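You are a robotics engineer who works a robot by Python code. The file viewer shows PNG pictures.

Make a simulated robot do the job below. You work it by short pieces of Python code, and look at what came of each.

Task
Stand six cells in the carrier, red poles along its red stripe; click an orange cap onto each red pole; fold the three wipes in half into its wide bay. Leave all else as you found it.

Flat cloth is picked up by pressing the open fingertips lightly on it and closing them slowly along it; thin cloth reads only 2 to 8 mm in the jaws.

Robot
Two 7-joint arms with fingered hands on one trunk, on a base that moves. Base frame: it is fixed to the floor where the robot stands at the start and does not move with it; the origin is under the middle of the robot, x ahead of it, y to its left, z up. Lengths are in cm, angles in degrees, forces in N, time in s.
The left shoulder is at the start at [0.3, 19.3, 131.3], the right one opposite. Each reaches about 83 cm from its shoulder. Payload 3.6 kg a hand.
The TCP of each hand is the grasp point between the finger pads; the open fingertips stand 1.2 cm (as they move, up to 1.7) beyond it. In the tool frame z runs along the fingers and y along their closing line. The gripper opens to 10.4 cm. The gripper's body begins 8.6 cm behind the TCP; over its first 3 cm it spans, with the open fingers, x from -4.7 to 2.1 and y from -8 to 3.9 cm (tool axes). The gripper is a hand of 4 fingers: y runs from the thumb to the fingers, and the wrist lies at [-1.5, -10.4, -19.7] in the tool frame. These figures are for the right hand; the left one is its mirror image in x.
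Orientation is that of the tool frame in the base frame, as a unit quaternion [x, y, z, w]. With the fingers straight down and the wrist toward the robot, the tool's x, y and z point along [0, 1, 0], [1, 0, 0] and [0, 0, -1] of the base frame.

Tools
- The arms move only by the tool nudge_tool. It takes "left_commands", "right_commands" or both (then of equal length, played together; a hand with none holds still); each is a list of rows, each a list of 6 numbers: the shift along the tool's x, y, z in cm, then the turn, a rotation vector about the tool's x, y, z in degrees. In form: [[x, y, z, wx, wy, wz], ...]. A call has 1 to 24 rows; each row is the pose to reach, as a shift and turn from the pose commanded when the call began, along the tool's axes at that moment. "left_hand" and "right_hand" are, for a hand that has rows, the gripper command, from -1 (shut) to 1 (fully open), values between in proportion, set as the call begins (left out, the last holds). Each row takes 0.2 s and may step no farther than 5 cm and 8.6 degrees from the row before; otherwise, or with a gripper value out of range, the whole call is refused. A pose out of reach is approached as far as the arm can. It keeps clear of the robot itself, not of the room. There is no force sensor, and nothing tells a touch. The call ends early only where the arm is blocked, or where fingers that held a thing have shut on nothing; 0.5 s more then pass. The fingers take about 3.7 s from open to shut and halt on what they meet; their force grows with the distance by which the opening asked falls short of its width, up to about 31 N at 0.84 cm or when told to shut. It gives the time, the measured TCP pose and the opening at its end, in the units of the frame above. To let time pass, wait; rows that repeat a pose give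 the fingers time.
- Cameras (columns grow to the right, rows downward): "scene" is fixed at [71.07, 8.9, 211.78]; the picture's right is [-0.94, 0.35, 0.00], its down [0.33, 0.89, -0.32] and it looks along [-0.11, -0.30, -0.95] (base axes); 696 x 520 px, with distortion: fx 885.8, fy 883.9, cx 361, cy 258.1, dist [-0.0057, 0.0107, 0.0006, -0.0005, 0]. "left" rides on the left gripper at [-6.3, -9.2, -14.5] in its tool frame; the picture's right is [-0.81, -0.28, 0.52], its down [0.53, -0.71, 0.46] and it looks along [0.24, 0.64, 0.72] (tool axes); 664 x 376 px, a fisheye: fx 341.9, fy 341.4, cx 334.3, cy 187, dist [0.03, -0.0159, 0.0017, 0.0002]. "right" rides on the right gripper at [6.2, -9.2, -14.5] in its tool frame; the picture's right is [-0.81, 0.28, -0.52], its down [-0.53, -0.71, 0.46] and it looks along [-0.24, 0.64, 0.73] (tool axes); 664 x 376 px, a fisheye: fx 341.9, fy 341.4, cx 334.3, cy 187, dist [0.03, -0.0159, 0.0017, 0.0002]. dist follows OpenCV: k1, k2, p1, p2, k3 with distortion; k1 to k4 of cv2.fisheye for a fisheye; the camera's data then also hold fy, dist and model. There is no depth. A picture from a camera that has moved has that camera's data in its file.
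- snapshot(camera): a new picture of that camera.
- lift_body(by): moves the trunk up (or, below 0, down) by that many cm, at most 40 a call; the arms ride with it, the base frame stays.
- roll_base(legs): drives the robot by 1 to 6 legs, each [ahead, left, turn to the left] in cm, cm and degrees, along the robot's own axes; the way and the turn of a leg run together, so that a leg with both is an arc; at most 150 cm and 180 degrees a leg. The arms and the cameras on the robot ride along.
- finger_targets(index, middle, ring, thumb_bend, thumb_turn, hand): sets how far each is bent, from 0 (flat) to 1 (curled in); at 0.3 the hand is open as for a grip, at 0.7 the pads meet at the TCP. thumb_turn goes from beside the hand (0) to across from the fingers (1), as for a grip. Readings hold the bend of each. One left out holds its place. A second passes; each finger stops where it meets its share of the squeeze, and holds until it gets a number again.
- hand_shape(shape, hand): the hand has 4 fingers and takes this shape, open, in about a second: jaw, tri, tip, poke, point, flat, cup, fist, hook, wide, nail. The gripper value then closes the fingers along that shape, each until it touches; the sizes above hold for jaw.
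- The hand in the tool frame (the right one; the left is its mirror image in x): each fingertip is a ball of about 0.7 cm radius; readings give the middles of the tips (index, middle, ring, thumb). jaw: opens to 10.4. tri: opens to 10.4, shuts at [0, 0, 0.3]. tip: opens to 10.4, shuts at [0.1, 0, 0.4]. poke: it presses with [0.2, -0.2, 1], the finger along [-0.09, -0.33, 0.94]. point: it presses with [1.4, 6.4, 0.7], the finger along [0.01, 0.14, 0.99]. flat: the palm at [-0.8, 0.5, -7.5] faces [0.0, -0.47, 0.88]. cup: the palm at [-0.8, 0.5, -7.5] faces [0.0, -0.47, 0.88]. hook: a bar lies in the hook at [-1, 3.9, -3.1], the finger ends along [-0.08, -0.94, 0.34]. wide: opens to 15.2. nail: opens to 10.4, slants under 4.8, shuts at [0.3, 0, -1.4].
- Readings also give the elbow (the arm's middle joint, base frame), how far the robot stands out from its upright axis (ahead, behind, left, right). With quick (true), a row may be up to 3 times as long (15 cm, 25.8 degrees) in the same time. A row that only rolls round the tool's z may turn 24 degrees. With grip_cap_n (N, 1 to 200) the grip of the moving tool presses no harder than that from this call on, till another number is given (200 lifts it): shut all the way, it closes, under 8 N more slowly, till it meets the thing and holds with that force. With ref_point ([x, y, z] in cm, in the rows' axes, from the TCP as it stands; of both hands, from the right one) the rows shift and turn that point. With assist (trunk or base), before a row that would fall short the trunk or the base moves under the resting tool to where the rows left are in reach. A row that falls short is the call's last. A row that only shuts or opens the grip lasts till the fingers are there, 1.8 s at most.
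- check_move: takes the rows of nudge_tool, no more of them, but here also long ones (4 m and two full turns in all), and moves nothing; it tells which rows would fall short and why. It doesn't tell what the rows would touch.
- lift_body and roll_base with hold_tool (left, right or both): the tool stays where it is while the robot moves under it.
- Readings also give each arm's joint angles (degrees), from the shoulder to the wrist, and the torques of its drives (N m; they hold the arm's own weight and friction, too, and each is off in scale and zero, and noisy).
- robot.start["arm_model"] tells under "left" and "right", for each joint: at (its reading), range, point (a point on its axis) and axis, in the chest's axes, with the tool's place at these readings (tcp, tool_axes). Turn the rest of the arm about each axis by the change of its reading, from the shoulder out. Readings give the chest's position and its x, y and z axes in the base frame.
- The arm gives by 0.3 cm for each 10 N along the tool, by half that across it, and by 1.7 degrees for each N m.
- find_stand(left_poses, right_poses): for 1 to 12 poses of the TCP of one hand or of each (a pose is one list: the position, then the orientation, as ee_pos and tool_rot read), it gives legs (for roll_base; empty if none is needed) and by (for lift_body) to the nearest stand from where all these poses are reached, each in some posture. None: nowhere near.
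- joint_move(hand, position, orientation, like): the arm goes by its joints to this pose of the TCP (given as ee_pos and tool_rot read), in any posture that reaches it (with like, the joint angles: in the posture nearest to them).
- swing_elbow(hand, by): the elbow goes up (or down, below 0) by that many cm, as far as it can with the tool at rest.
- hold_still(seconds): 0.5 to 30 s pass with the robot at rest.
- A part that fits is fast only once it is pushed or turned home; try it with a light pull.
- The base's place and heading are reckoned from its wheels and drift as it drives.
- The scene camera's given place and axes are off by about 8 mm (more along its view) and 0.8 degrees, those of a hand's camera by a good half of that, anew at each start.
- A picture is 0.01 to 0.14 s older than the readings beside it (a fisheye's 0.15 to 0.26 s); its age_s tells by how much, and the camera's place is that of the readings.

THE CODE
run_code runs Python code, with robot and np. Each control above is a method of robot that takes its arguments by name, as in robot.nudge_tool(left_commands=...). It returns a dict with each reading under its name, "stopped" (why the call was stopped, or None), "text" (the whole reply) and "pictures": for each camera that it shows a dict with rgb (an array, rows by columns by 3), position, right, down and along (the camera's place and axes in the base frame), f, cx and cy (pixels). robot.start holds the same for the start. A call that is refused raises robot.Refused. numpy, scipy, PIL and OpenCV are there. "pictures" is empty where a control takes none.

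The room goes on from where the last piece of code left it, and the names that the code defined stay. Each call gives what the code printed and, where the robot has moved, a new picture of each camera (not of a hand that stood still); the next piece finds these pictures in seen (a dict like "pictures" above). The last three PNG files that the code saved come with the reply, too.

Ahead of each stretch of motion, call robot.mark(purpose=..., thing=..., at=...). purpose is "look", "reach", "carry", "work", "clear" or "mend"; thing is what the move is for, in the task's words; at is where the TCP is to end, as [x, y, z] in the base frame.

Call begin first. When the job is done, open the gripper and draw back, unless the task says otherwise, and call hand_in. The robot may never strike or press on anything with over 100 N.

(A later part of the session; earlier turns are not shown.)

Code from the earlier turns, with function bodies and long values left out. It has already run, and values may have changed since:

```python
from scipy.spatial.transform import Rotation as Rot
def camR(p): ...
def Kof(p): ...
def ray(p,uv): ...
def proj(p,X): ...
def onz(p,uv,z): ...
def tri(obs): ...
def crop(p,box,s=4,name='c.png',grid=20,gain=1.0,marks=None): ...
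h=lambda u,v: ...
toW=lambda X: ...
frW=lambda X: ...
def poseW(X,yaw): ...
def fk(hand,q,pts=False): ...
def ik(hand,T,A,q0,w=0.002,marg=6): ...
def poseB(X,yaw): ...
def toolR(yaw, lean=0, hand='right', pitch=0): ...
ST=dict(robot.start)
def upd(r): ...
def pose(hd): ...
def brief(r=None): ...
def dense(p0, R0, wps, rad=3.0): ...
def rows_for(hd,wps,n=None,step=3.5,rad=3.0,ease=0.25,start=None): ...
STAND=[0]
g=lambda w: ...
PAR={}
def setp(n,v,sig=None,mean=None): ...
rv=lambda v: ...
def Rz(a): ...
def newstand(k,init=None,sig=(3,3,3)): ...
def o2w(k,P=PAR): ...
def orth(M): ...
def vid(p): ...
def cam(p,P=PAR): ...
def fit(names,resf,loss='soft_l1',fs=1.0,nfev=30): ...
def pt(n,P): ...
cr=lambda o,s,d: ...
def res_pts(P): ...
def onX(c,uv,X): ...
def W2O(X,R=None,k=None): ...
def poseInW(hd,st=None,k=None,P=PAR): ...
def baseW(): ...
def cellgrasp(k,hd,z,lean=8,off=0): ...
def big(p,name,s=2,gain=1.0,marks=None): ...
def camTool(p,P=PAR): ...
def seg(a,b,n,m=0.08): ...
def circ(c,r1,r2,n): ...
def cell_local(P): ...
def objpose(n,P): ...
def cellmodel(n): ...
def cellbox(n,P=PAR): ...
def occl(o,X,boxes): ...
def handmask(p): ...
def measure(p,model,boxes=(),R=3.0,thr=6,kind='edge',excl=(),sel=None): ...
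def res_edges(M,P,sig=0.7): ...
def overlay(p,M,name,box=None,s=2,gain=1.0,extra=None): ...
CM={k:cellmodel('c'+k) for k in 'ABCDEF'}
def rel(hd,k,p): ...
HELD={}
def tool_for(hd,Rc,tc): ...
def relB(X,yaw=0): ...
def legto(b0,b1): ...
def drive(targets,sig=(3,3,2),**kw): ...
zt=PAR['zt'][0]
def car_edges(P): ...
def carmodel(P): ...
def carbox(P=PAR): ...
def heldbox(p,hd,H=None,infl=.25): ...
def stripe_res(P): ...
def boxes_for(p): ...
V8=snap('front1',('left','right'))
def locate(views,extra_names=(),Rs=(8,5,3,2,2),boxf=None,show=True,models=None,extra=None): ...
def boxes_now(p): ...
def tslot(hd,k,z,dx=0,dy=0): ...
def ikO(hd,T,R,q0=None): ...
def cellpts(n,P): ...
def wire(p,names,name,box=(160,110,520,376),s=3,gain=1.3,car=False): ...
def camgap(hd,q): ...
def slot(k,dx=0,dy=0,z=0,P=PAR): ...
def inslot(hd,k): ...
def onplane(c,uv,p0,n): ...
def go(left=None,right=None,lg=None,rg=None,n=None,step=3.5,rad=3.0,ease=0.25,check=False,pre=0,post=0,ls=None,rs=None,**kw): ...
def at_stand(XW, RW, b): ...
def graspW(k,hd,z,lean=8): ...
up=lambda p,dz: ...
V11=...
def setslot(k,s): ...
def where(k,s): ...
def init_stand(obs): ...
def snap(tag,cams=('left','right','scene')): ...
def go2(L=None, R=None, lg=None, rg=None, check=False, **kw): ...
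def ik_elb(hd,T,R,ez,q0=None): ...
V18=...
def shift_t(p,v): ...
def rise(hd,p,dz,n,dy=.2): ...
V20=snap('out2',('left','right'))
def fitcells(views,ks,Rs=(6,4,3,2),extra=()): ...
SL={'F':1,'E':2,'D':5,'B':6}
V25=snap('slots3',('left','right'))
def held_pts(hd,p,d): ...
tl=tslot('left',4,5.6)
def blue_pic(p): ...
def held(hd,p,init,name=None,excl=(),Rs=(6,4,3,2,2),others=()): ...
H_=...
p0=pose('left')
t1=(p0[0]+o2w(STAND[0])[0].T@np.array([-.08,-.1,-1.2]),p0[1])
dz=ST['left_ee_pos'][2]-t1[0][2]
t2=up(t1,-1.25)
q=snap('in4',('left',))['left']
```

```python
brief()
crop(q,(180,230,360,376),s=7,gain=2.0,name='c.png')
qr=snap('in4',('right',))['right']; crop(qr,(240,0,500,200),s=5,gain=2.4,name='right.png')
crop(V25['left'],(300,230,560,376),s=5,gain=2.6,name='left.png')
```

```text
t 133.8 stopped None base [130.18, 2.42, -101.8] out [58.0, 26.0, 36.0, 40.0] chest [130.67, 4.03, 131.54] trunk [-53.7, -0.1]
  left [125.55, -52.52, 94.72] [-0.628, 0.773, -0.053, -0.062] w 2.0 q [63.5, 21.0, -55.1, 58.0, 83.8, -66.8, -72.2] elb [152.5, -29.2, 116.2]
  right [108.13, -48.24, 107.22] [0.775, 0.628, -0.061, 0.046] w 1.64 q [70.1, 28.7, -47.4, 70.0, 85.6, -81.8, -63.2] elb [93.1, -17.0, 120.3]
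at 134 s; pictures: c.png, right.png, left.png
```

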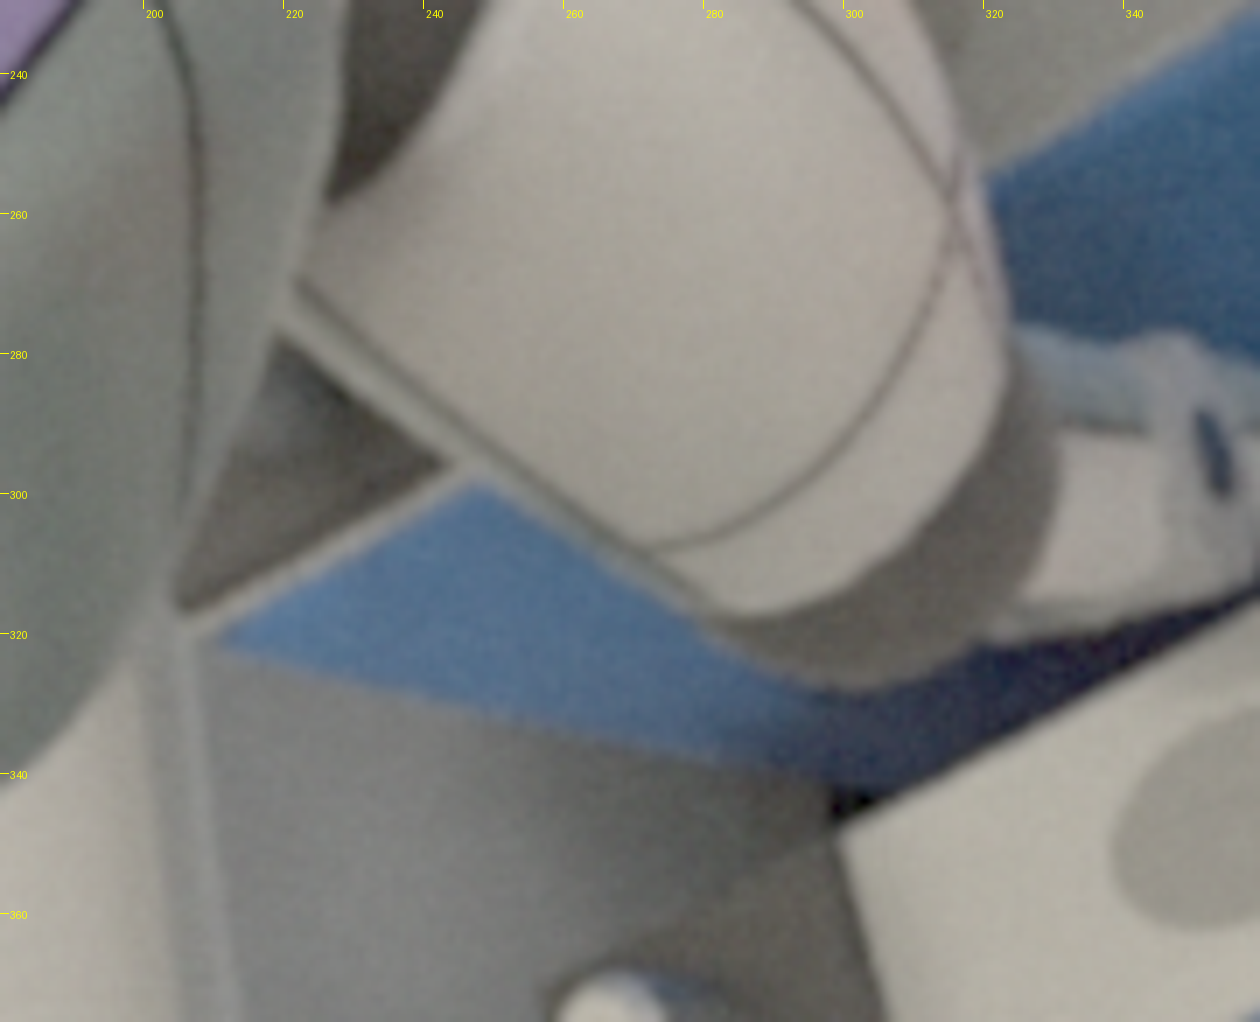

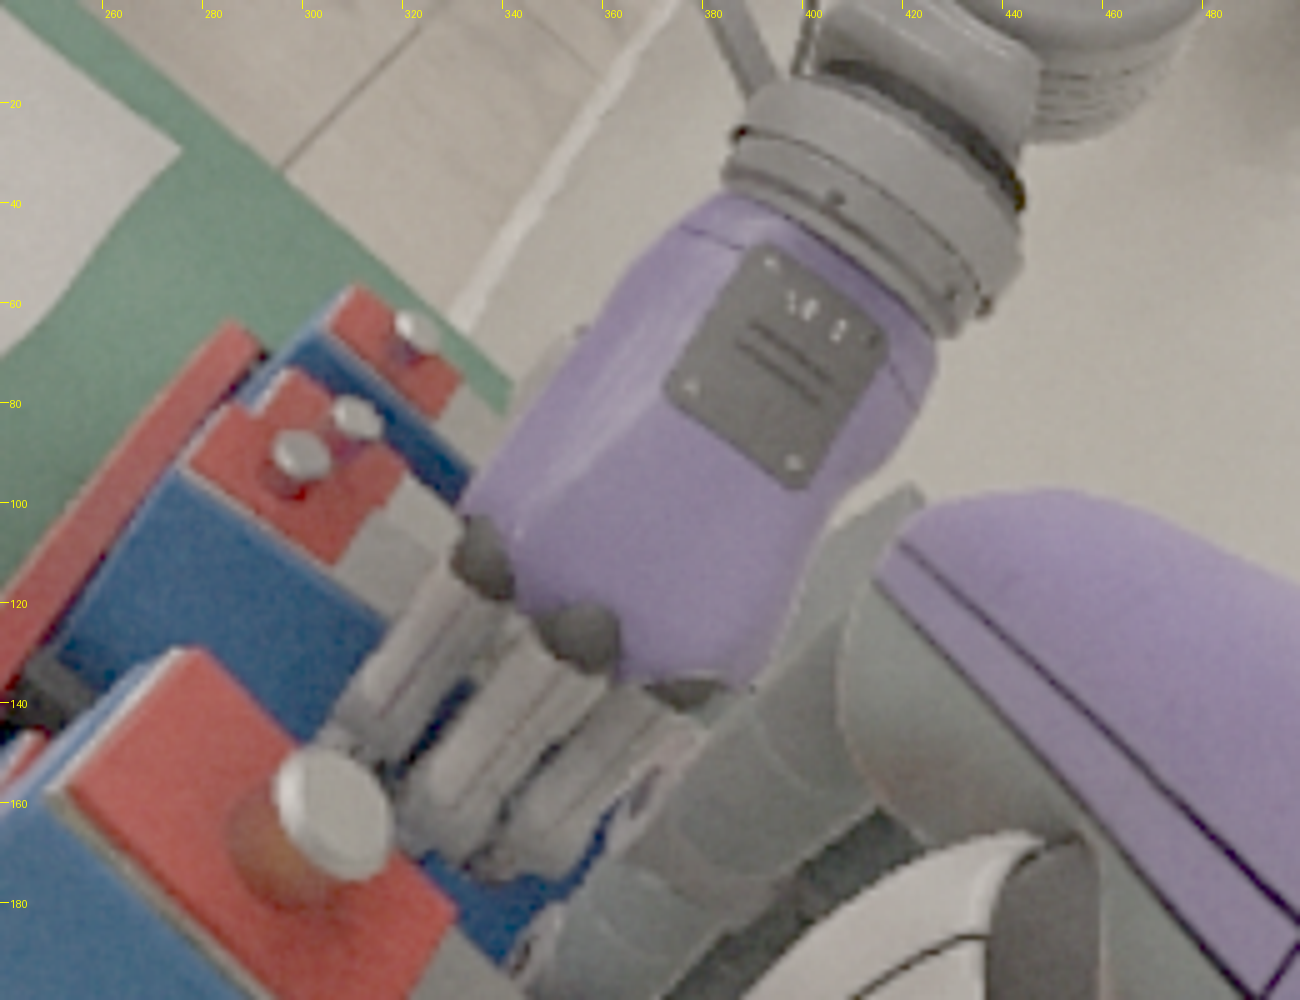

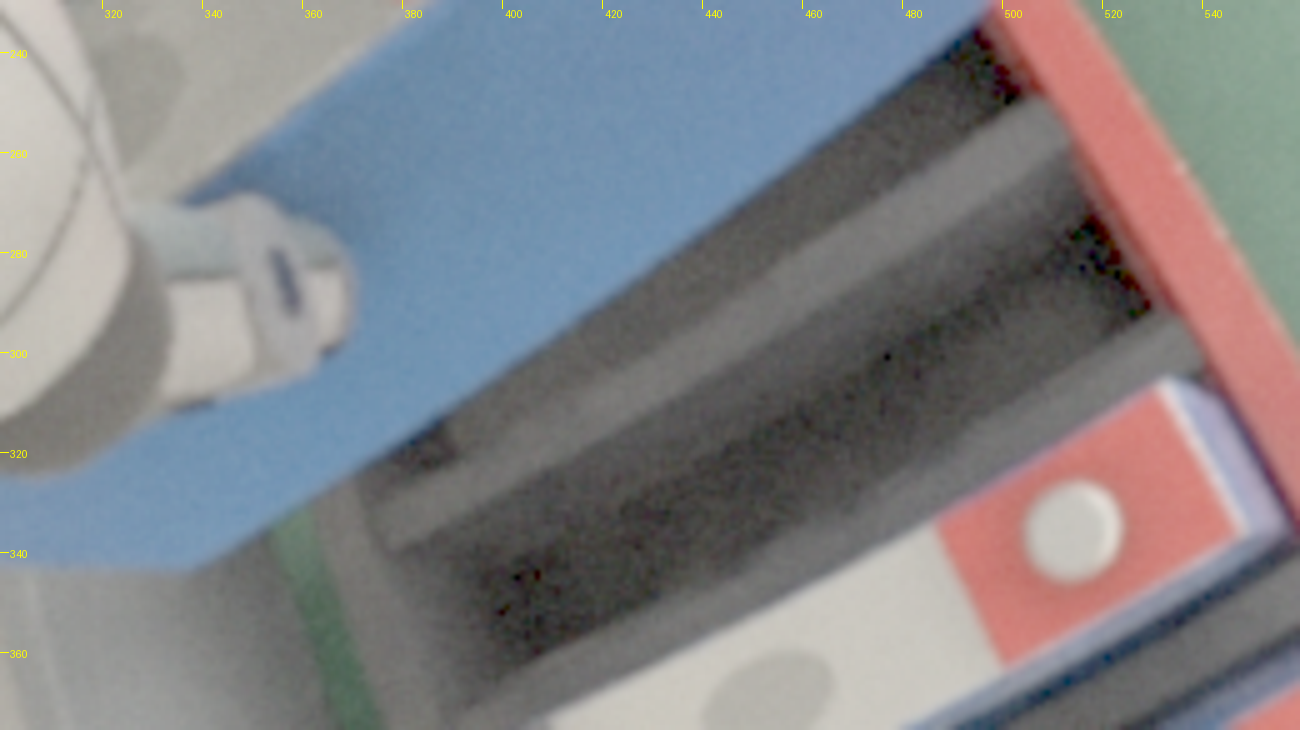

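```python
def held_pts2(hd,obs):
    n='h_'+hd; p=obs[0][0]; T,R=poseInW(hd,p['st'],p['stand']); Rh,th_=HELD[hd]; Rc=R@Rh; tc=R@th_+T
    yaw=np.degrees(np.arctan2(Rc[1,0],Rc[0,0])); v=np.degrees(Rot.from_matrix(Rz(-yaw)@Rc).as_rotvec()); setp(n,np.r_[tc,v[0],v[1],yaw+v[2]],[3,3,3,20,20,20])
    f=lambda P:np.concatenate([(proj(cam(p,P),[cellpts(n,P)[k] for k in d])-np.array(list(d.values()))).ravel()/1.5 for p,d in obs])
    fit([n],f); print((f(PAR)*1.5).round(1))
    Rc,tc=objpose(n,PAR); return R.T@Rc,R.T@(tc-T)
M=locate([q],models=[(carmodel,4)]+[(CM[k],6) for k in 'BDEF'],Rs=(4,3,2))
HELD['left']=held_pts2('left',[(q,{'r':(385,161),'r-T':(452,168),'r+T':(424,128),'r-P':(369,222),'r+P':(350,178),'b-T':(205,321)}),(qr,{'r':(300,91),'r+T':(274,93),'r+P':(306,114)})])
inslot('left',4); Rk,tk=objpose('car',PAR); Q=cellpts('h_left',PAR)
for k in('r+B','r-B','b+B','b-B'): print(k,Rk.T@(Q[k]-slot(4)[1]))
wire(q,['h_left'],'left.png',box=(190,40,570,376),s=3,car=True,gain=1.8)
c25=cam(V25['left'])
for uv in [(377,339),(375,331),(370,325),(362,328),(510,259),(505,248),(390,372),(533,292),(384,365)]: print(uv,Rk.T@(onz(c25,uv,zt+4.95)-slot(4)[1]))
```

```text
stand [0.47 0.91 1.39] [0.08 0.04 0.07] base [-13.2   80.08  -0.96] n 280 med px 0.54
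[-0.9  0.8 -0.   0.1 -0.4 -0.6  0.   0.3  0.7 -0.  -0.4  0.2 -0.9 -0.4 -0.8 -1.  -1.6  0.4]
left slot 4 offset [ 0.25 -0.15  3.44] turn [ 0.49 -6.82 -0.79]
r+B [-7.06 -1.32  2.56]
r-B [-7.02  1.23  2.58]
b+B [ 7.53 -1.53  4.3 ]
b-B [7.57 1.02 4.33]
(377, 339) [ 7.78 -1.51  4.95]
(375, 331) [ 7.67 -2.36  4.95]
(370, 325) [ 7.98 -3.19  4.95]
(362, 328) [ 8.99 -3.33  4.95]
(510, 259) [-7.21 -1.48  4.95]
(505, 248) [-7.35 -2.59  4.95]
(390, 372) [7.7  2.14 4.95]
(533, 292) [-7.44  2.1   4.95]
(384, 365) [8.05 1.24 4.95]
at 134 s; pictures: left.png
```

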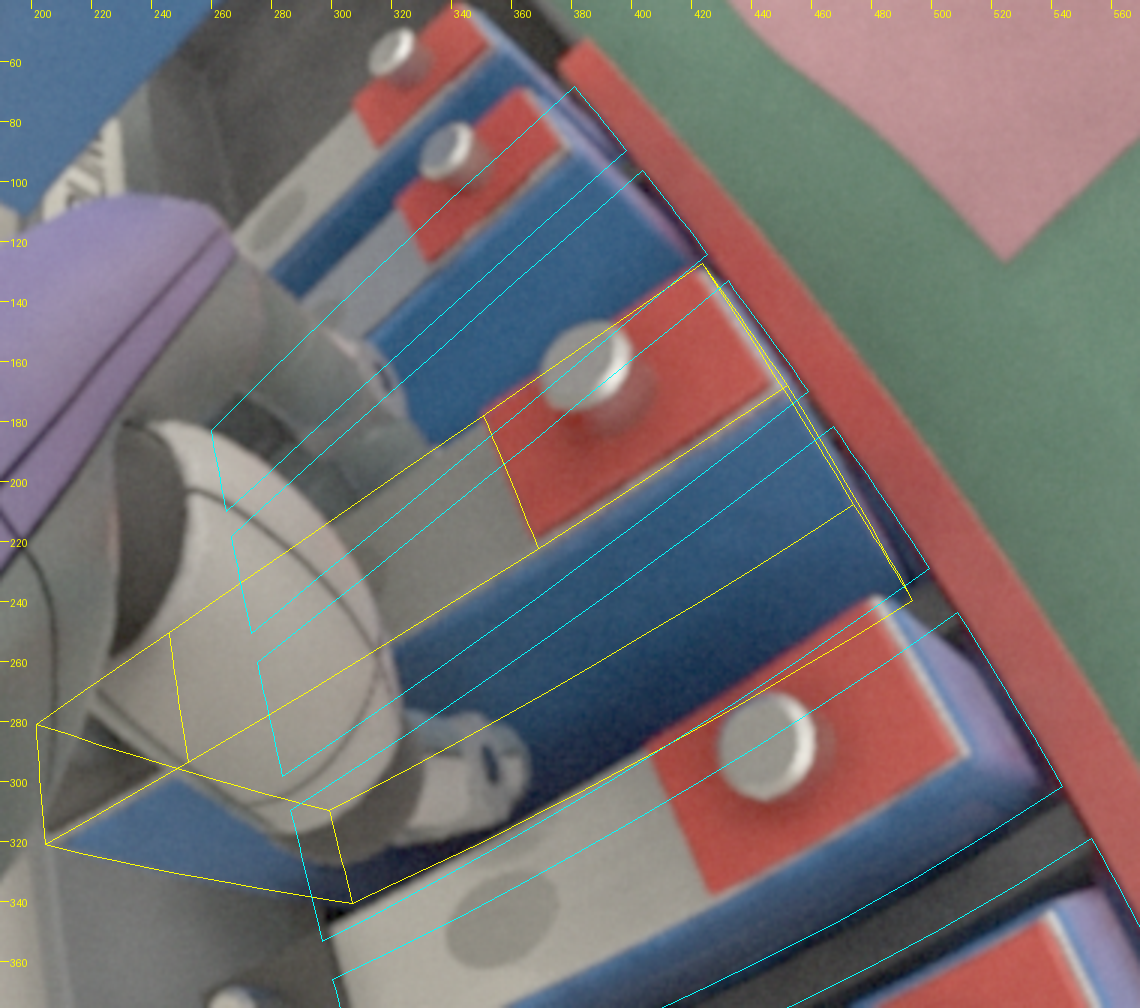

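```python
print('top in tool',HELD['left'][1]+HELD['left'][0][:,2]*9.03)
for V in (V18,V20): print(V['left']['st']['left_joint torques'],V['right']['st']['right_joint torques'])
tA=tslot('left',4,3.7,dx=-.1,dy=.25); print(tA[0],pose('left')[0],t2[0],np.degrees(Rot.from_matrix(pose('left')[1].T@tA[1]).as_rotvec()))
p0=pose('left'); side=(p0[0]+o2w(STAND[0])[0].T@np.array([-.1,.3,.35]),p0[1])
robot.mark(purpose='mend',thing='cell',at=[float(x) for x in tA[0]])
go(left=[side,tA],ls=t2,n=5,rad=.1); print(ST['left_ee_pos'],ST['left_joint torques'],ST['left_width'],ST['right_width'])
o=snap('in5',('left','right')); q,qr=o['left'],o['right']; q['excl']=[(40,0,200,75)]
crop(q,(190,40,570,376),s=3,gain=1.6,name='left.png'); crop(qr,(240,0,500,200),s=5,gain=2.4,name='right.png')
```

```text
top in tool [ 0.31 -0.07 -3.28]
[22.37, 1.23, 5.88, 5.39, 1.24, 0.12, 0.2] [22.22, 0.27, 10.1, 7.34, 1.18, 0.9, 0.1]
[17.97, 0.77, 4.06, 3.39, 0.57, 0.01, 0.07] [18.37, 0.1, 7.21, 5.59, 0.6, 0.42, 0.09]
[125.92 -52.93  95.04] [125.55 -52.52  94.72] [125.43 -52.95  94.48] [-0.37 -6.82 -0.83]
[125.79, -52.71, 95.21] [21.84, 2.14, 5.4, 3.76, 0.26, 0.95, -0.02] 2.0 1.64
at 135 s; pictures: scene, left, left.png, right.png
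```

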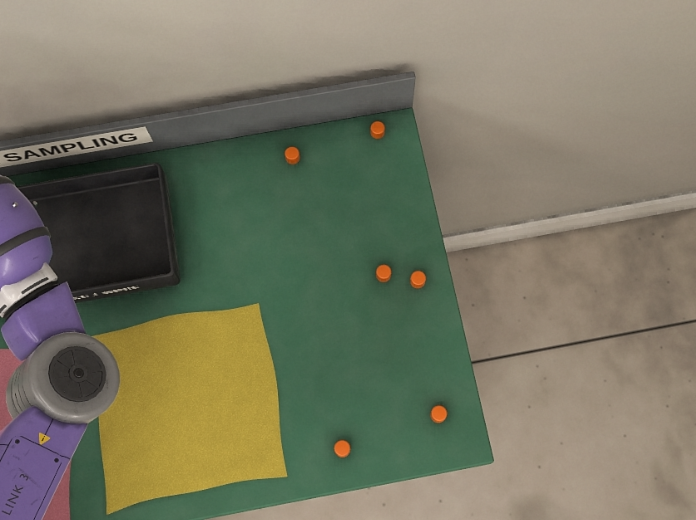

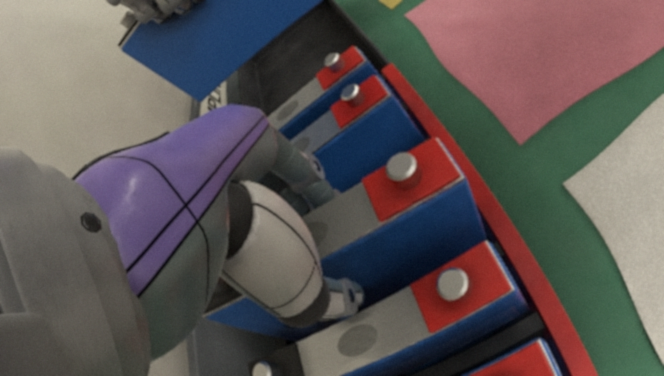

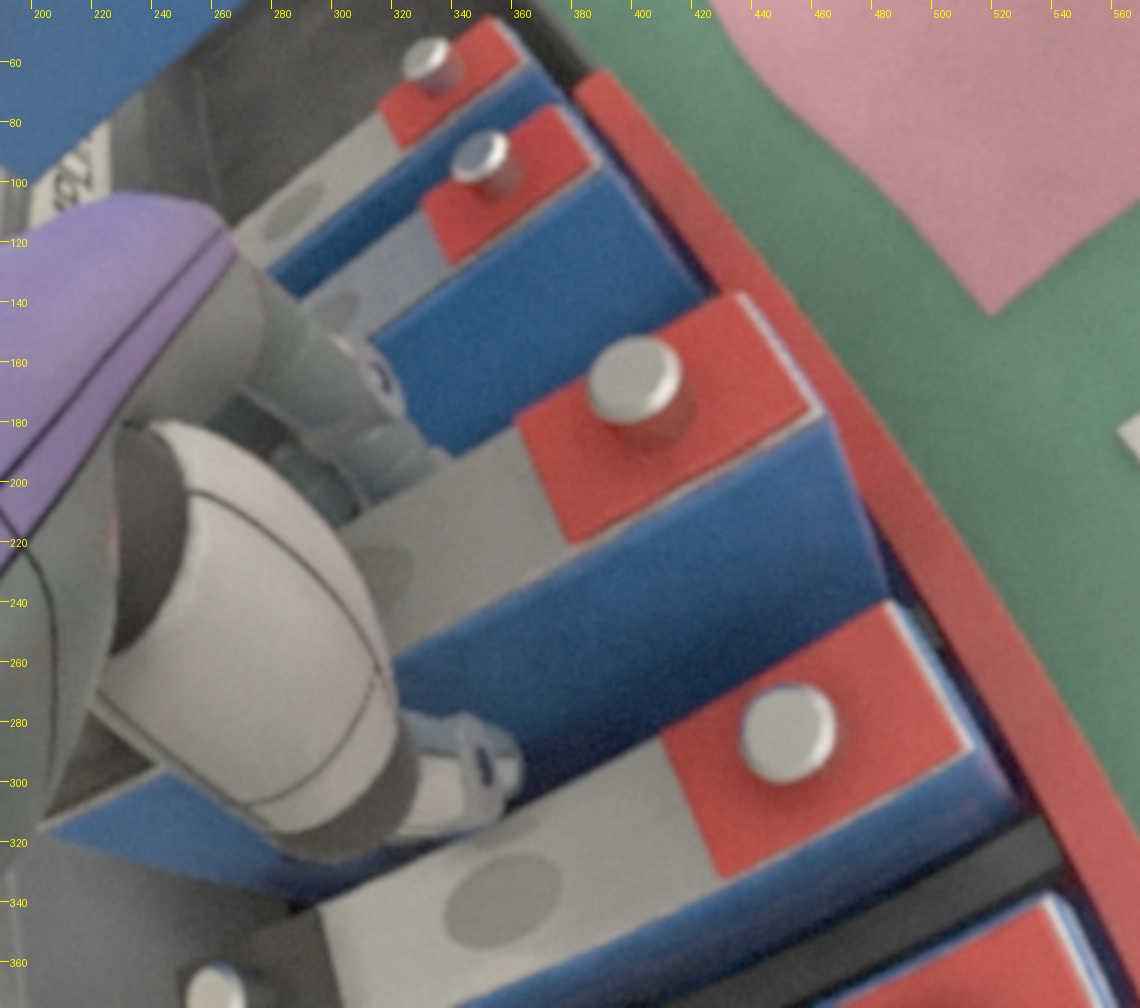

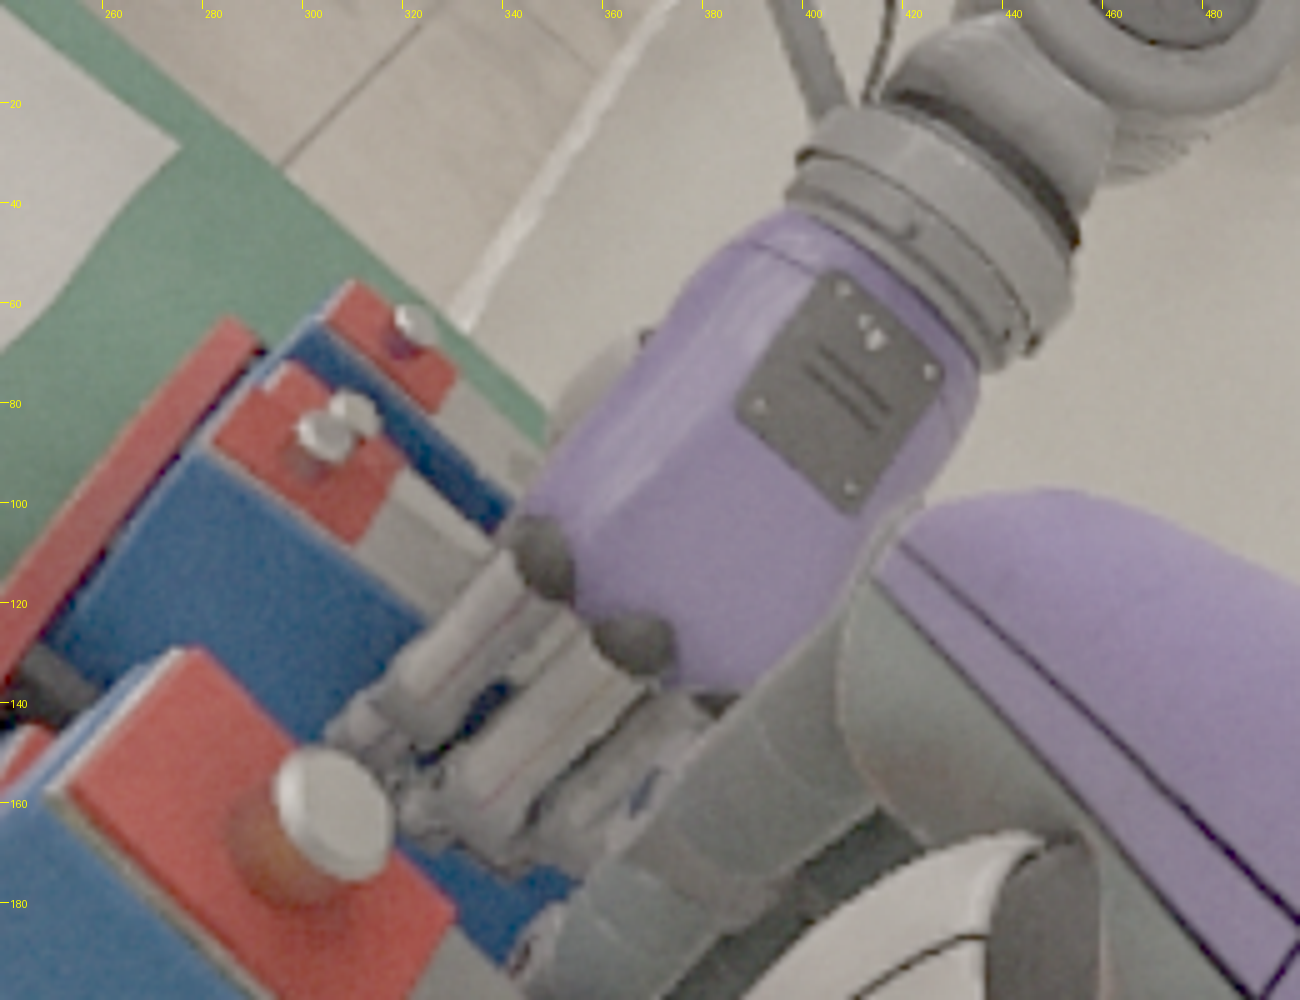

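```python
M=locate([q],models=[(carmodel,4)]+[(CM[k],6) for k in 'BDEF'],Rs=(4,3,2))
HELD['left']=held_pts2('left',[(q,{'r':(401,165),'r-T':(465,177),'r+T':(437,136),'r-P':(380,223),'r+P':(361,179),'b-T':(202,316)}),(qr,{'r':(305,86.5),'r+T':(279,88),'r+P':(310.5,109.5)})])
inslot('left',4); Rk,tk=objpose('car',PAR); Q=cellpts('h_left',PAR)
for k in('r+B','r-B','b+B','b-B'): print(k,Rk.T@(Q[k]-slot(4)[1]))
crop(V11['left'],(340,120,620,376),s=4,gain=2.4,name='left.png',marks=proj(cam(V11['left']),[slot(k,dx,dy,4.95)[1] for k in(2,3,4,5) for dx in(-7.4,7.4) for dy in(-1.79,1.79)]))
crop(V8['left'],(340,230,560,376),s=6,gain=2.4,name='c.png')
```

```text
stand [0.27 0.88 1.6 ] [0.08 0.04 0.08] base [-13.12  79.88  -0.75] n 249 med px 0.41
[-1.5  1.   0.1 -0.5  0.2 -1.7  0.1  1.7  0.3  0.2 -0.7 -0.  -1.3 -0.1 -0.9 -1.3 -2.2  0.7]
left slot 4 offset [ 0.08 -0.06  3.57] turn [-1.44 -4.42 -1.17]
r+B [-7.26 -1.19  3.03]
r-B [-7.21  1.36  2.97]
b+B [ 7.38 -1.47  4.16]
b-B [7.43 1.08 4.1 ]
at 135 s; pictures: left.png, c.png
```

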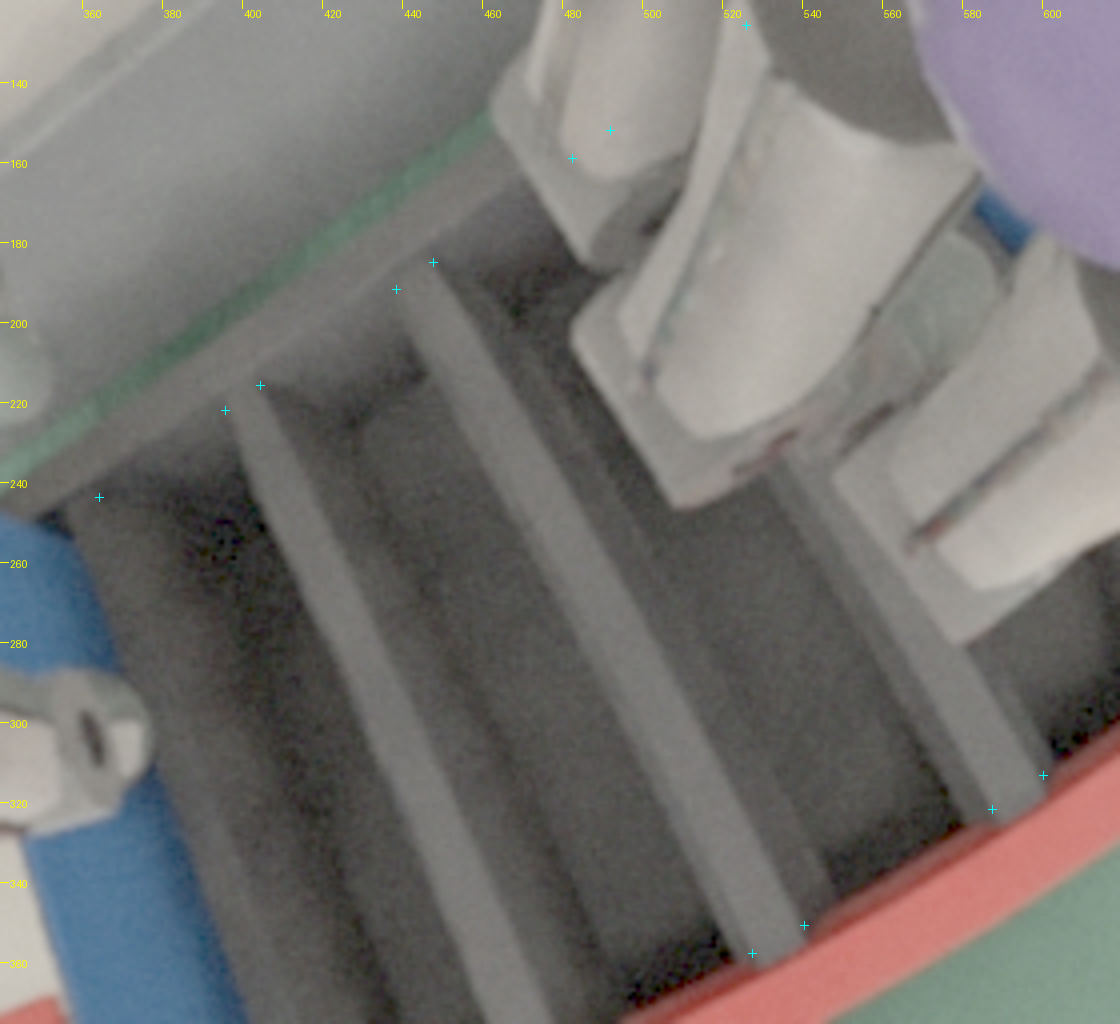

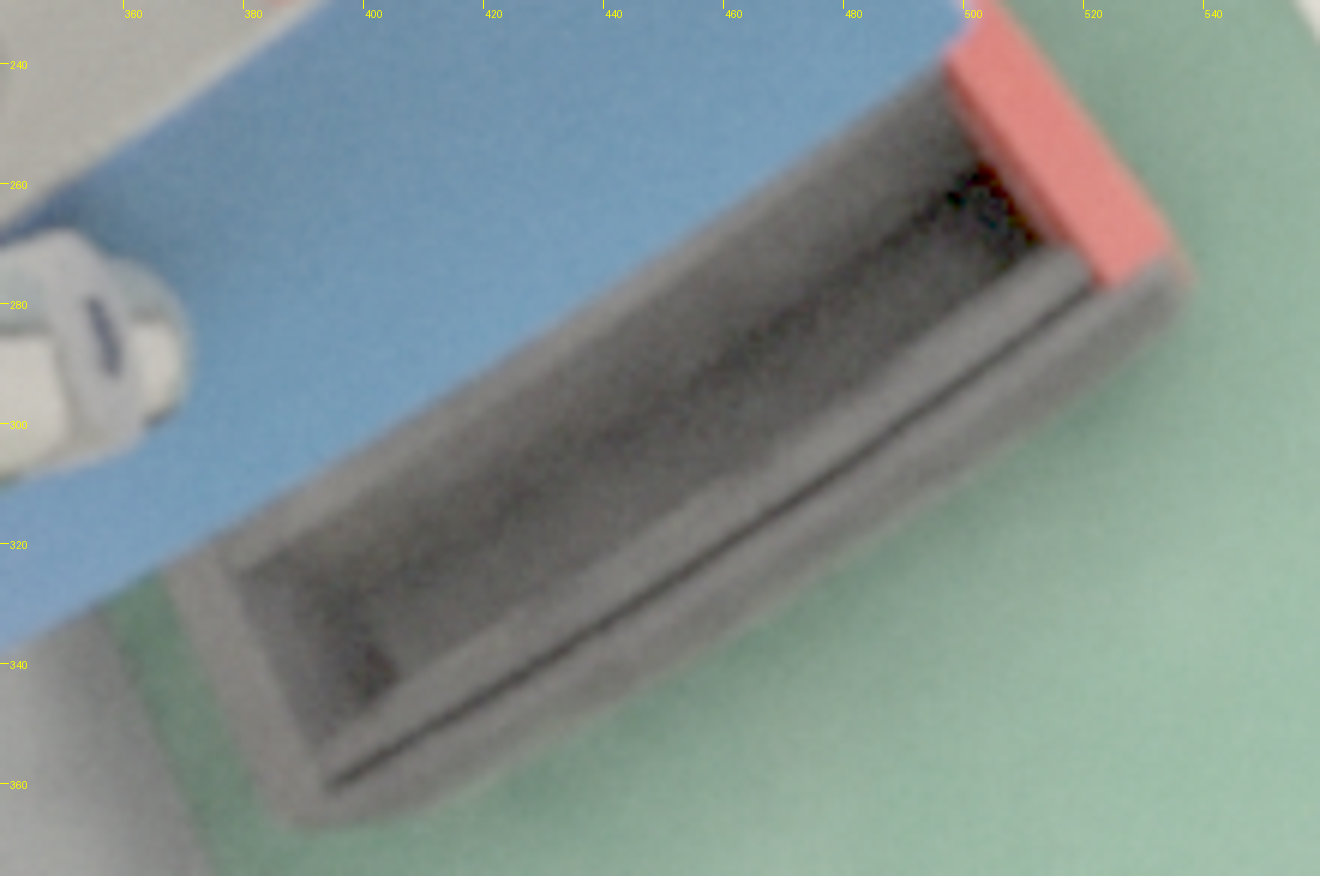

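```python
p0=pose('left'); tB=(p0[0]+o2w(STAND[0])[0].T@np.array([-.25,0,-.1]),p0[1])
robot.mark(purpose='mend',thing='cell',at=[float(x) for x in tB[0]])
go(left=[tB],ls=tA,n=2,post=3,lg=-1,grip_cap_n=3); print(ST['left_ee_pos'],ST['left_joint torques'],ST['left_width'],ST['right_width'],ST['right_fingertips'])
o=snap('in6',('left','right')); q,qr=o['left'],o['right']; q['excl']=[(40,0,200,75)]
crop(qr,(200,0,500,376),s=3,gain=2.2,name='right.png')
```

```text
[125.79, -52.48, 95.23] [18.44, 0.88, 3.88, 4.82, 0.86, -0.24, 0.27] 2.08 1.64 [[0.39, 1.85, 0.41], [-1.1, 1.73, 0.44], [-2.76, 1.51, -0.06], [-0.1, -1.77, 0.3]]
at 137 s; pictures: scene, right.png
```

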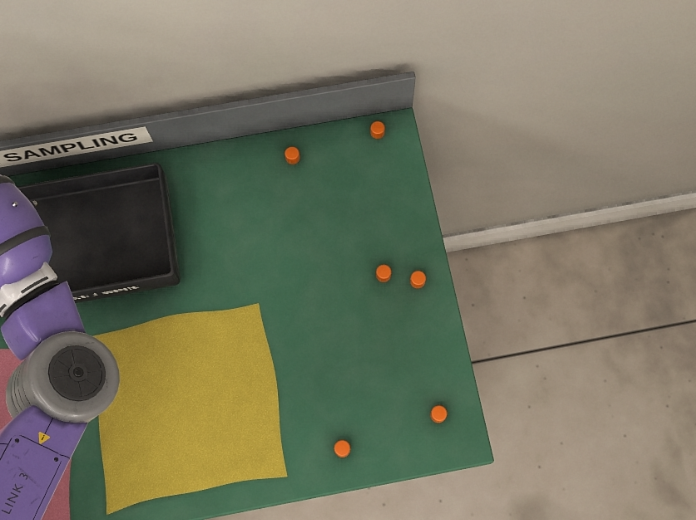

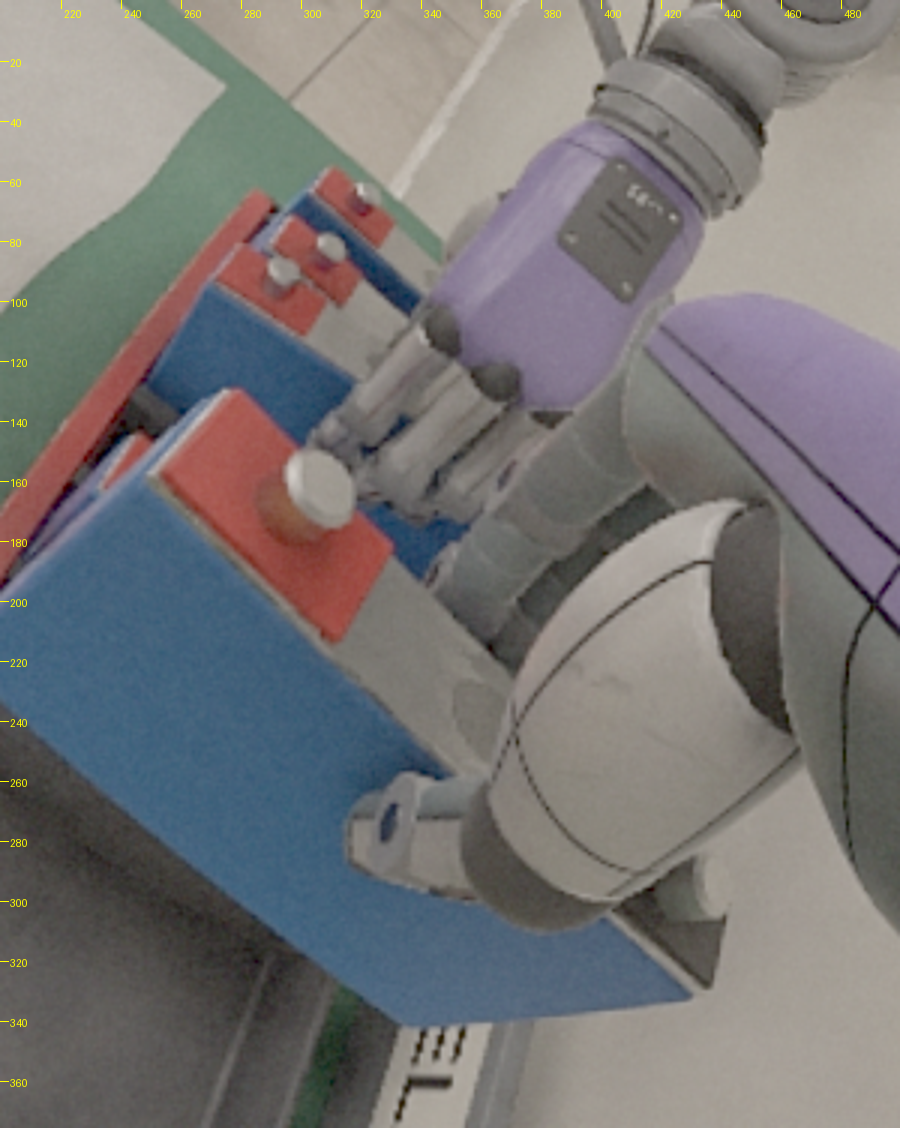

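```python
crop(q,(180,40,570,376),s=3,gain=1.6,name='left.png'); crop(qr,(230,40,370,170),s=8,gain=2.2,name='right.png')
```

```text
at 137 s; pictures: left.png, right.png
```

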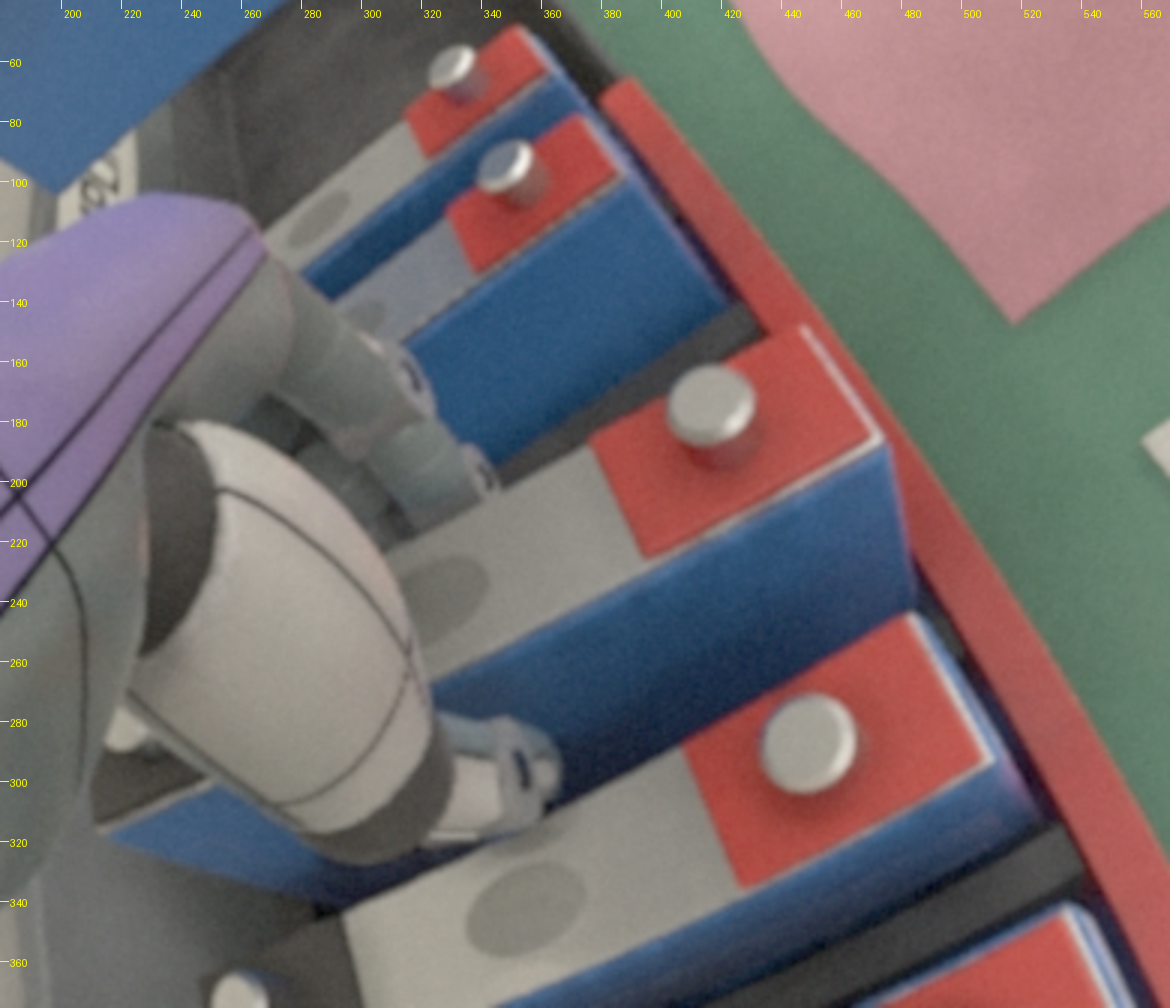

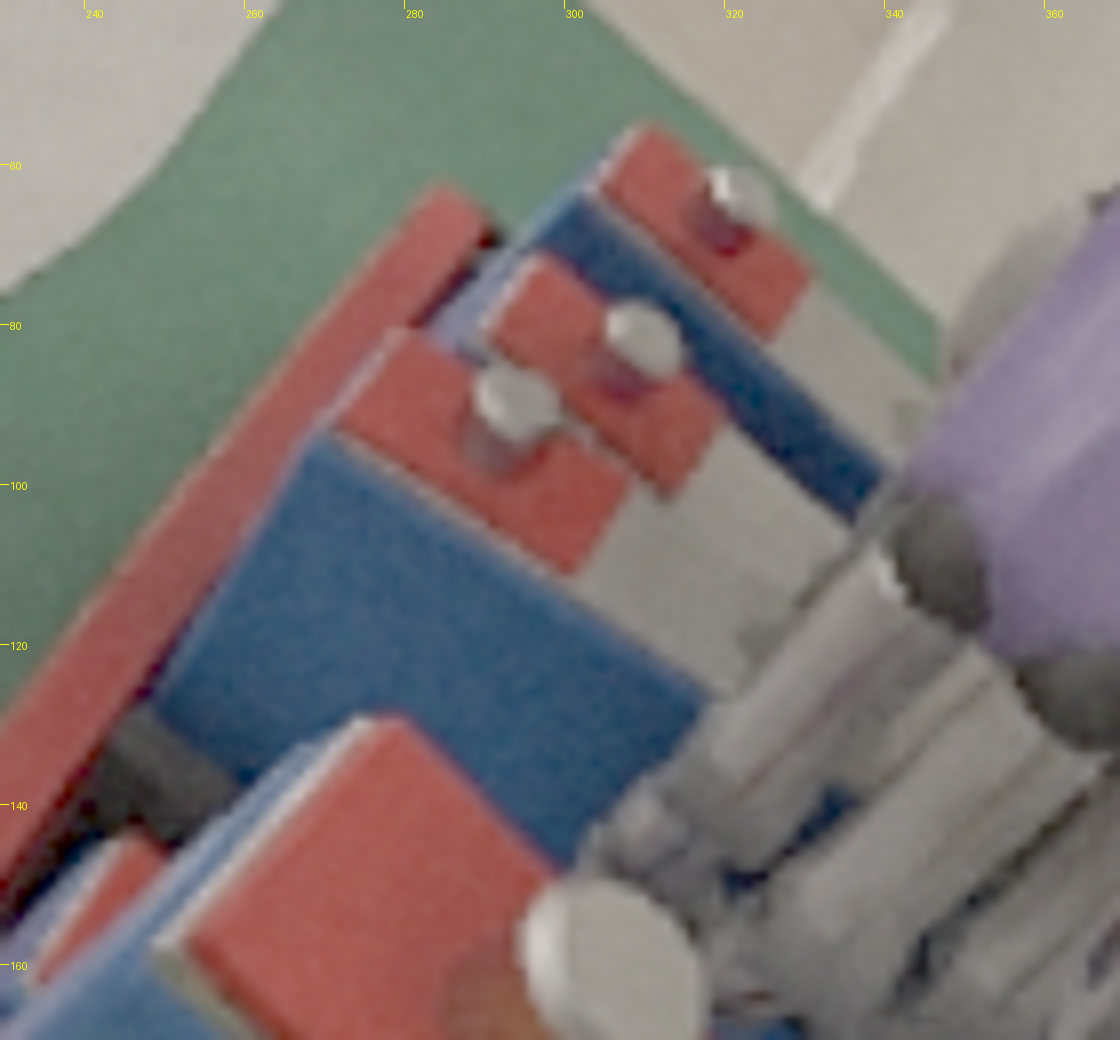

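```python
M=locate([q],models=[(carmodel,4)]+[(CM[k],6) for k in 'BDEF'],Rs=(4,3,2))
Ml=locate([qr],models=[(carmodel,4)]+[(CM[k],6) for k in 'BD'],Rs=(3,2)) if False else None
HELD['left']=held_pts2('left',[(q,{'r':(416.5,173.5),'r-T':(475,186),'r+T':(448,147),'r-P':(395.5,227),'r+P':(375,187),'b-T':(212,318)}),(qr,{'r':(294,89.5),'r+T':(269,93),'r-T':(279,80),'r+P':(300,112.5)})])
inslot('left',4); Rk,tk=objpose('car',PAR); Q=cellpts('h_left',PAR)
for k in('r+B','r-B','b+B','b-B','r+T','b+T'): print(k,Rk.T@(Q[k]-slot(4)[1]))
print('top in tool',HELD['left'][1]+HELD['left'][0][:,2]*9.03,ST['left_fingertips'])
wire(q,['h_left','cD','cE'],'left.png',box=(180,40,570,376),s=3,car=True,gain=1.8)
wire(qr,['h_left','cD','cB'],'right.png',box=(200,40,370,190),s=7,car=True,gain=2.2)
```

```text
stand [0.33 0.85 1.53] [0.08 0.04 0.08] base [-13.11  79.95  -0.82] n 249 med px 0.56
[-1.6  0.9  0.3 -0.4  0.1 -0.8 -0.6  2.6  0.5 -0.3 -0.6  0.1 -0.9  0.2 -1.3 -1.5 -1.5 -0.6 -1.3  0.4]
left slot 4 offset [0.13 0.06 2.78] turn [-0.32 -7.47 -0.28]
r+B [-7.16 -1.18  1.84]
r-B [-7.15  1.37  1.82]
b+B [ 7.4  -1.25  3.75]
b-B [7.42 1.3  3.73]
r+T [-8.34 -1.13 10.79]
b+T [ 6.23 -1.19 12.7 ]
top in tool [-0.33 -0.15 -2.12] [[-0.6, 1.72, 0.48], [1.01, 1.7, 0.41], [2.65, 1.69, 0.11], [0.47, -2.28, 0.31]]
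at 137 s; pictures: left.png, right.png
```

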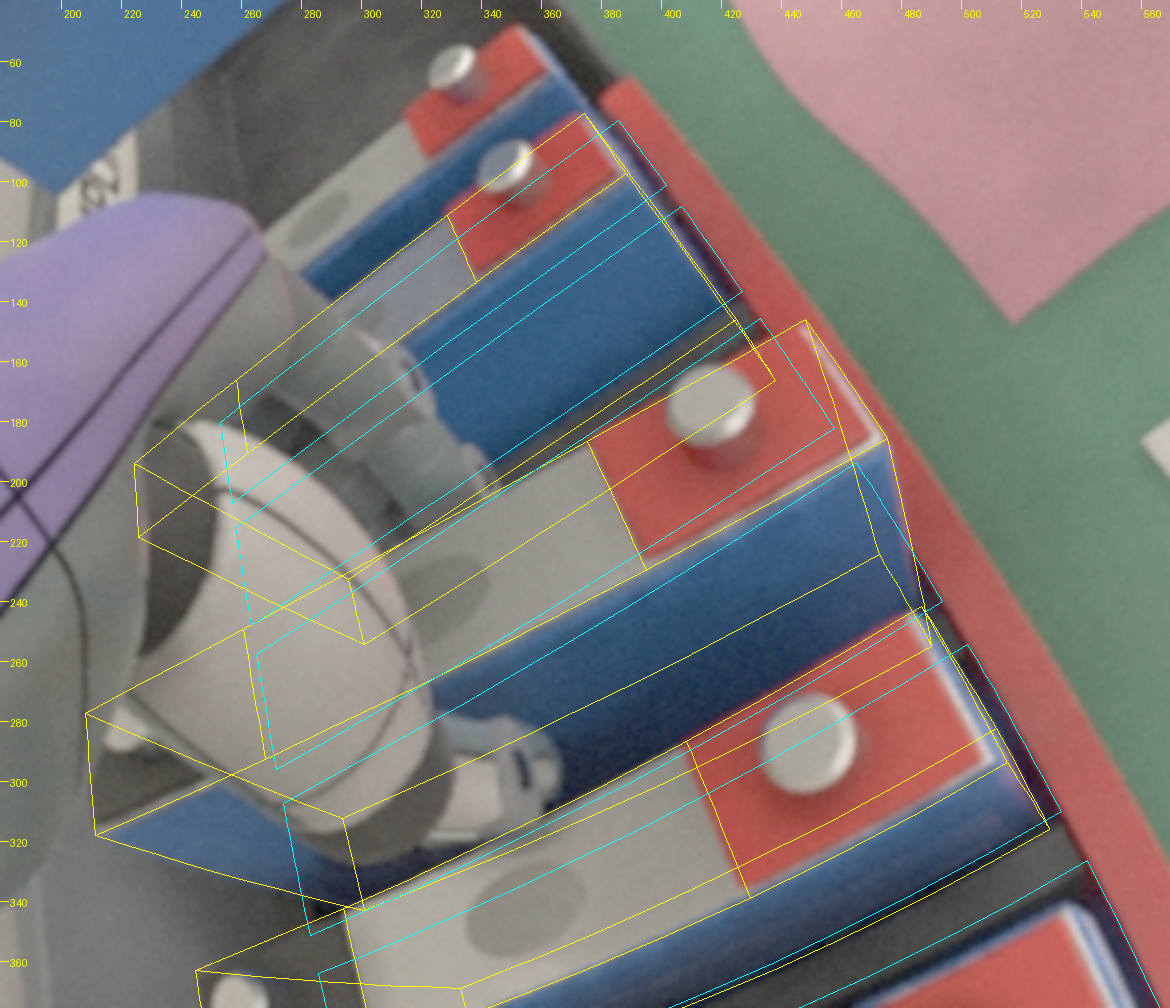

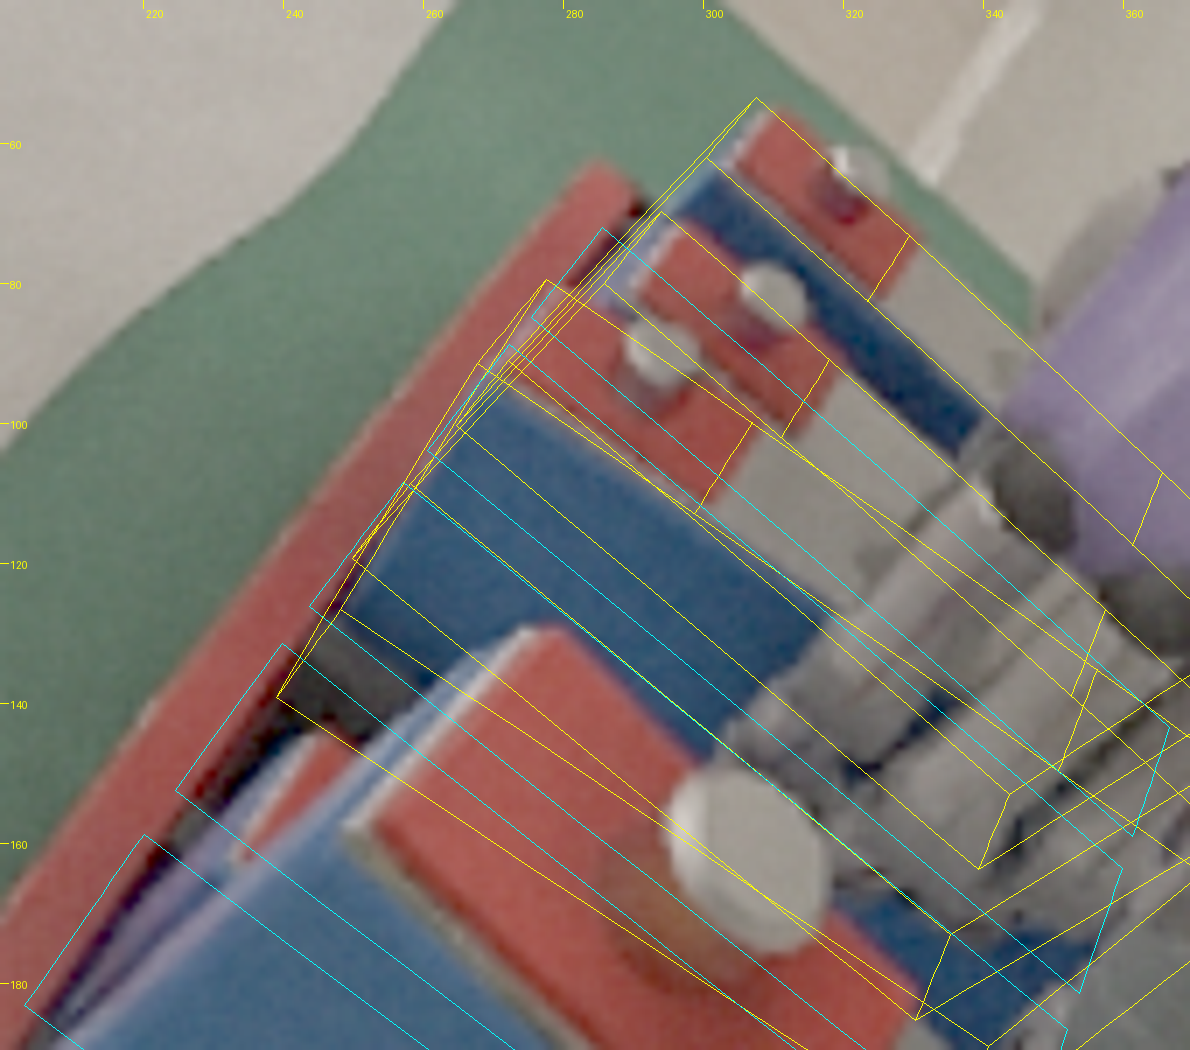

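```python
Rc,tc=objpose('h_left',PAR); top=tc+Rc[:,2]*PAR['cell'][2]
R8=toolR(270,8,'left'); Rstd=Rz(180).T@R8      # tool in the cell's frame, as at a normal pick
Rn=Rc@Rstd; tg=W2O(top-Rn@np.array([.1,-.08,-1.1]),Rn); print(tg[0],pose('left')[0],np.degrees(Rot.from_matrix(pose('left')[1].T@tg[1]).as_rotvec()))
robot.mark(purpose='mend',thing='cell',at=[float(x) for x in tg[0]])
go(left=[tg],n=4,pre=1,lg=g(2.9)); print(ST['left_ee_pos'],ST['left_width'])
q=snap('regrip',('left',))['left']; q['excl']=[(40,0,200,75)]
T,R=poseInW('left'); HELD['left']=(R.T@Rc,R.T@(tc-T))
wire(q,['h_left'],'left.png',box=(180,40,570,376),s=3,gain=1.8)
```

```text
[125.91 -52.26  96.25] [125.79 -52.48  95.23] [-0.04 12.57  1.22]
[125.96, -52.24, 96.17] 3.04
at 139 s; pictures: scene, left, left.png
```

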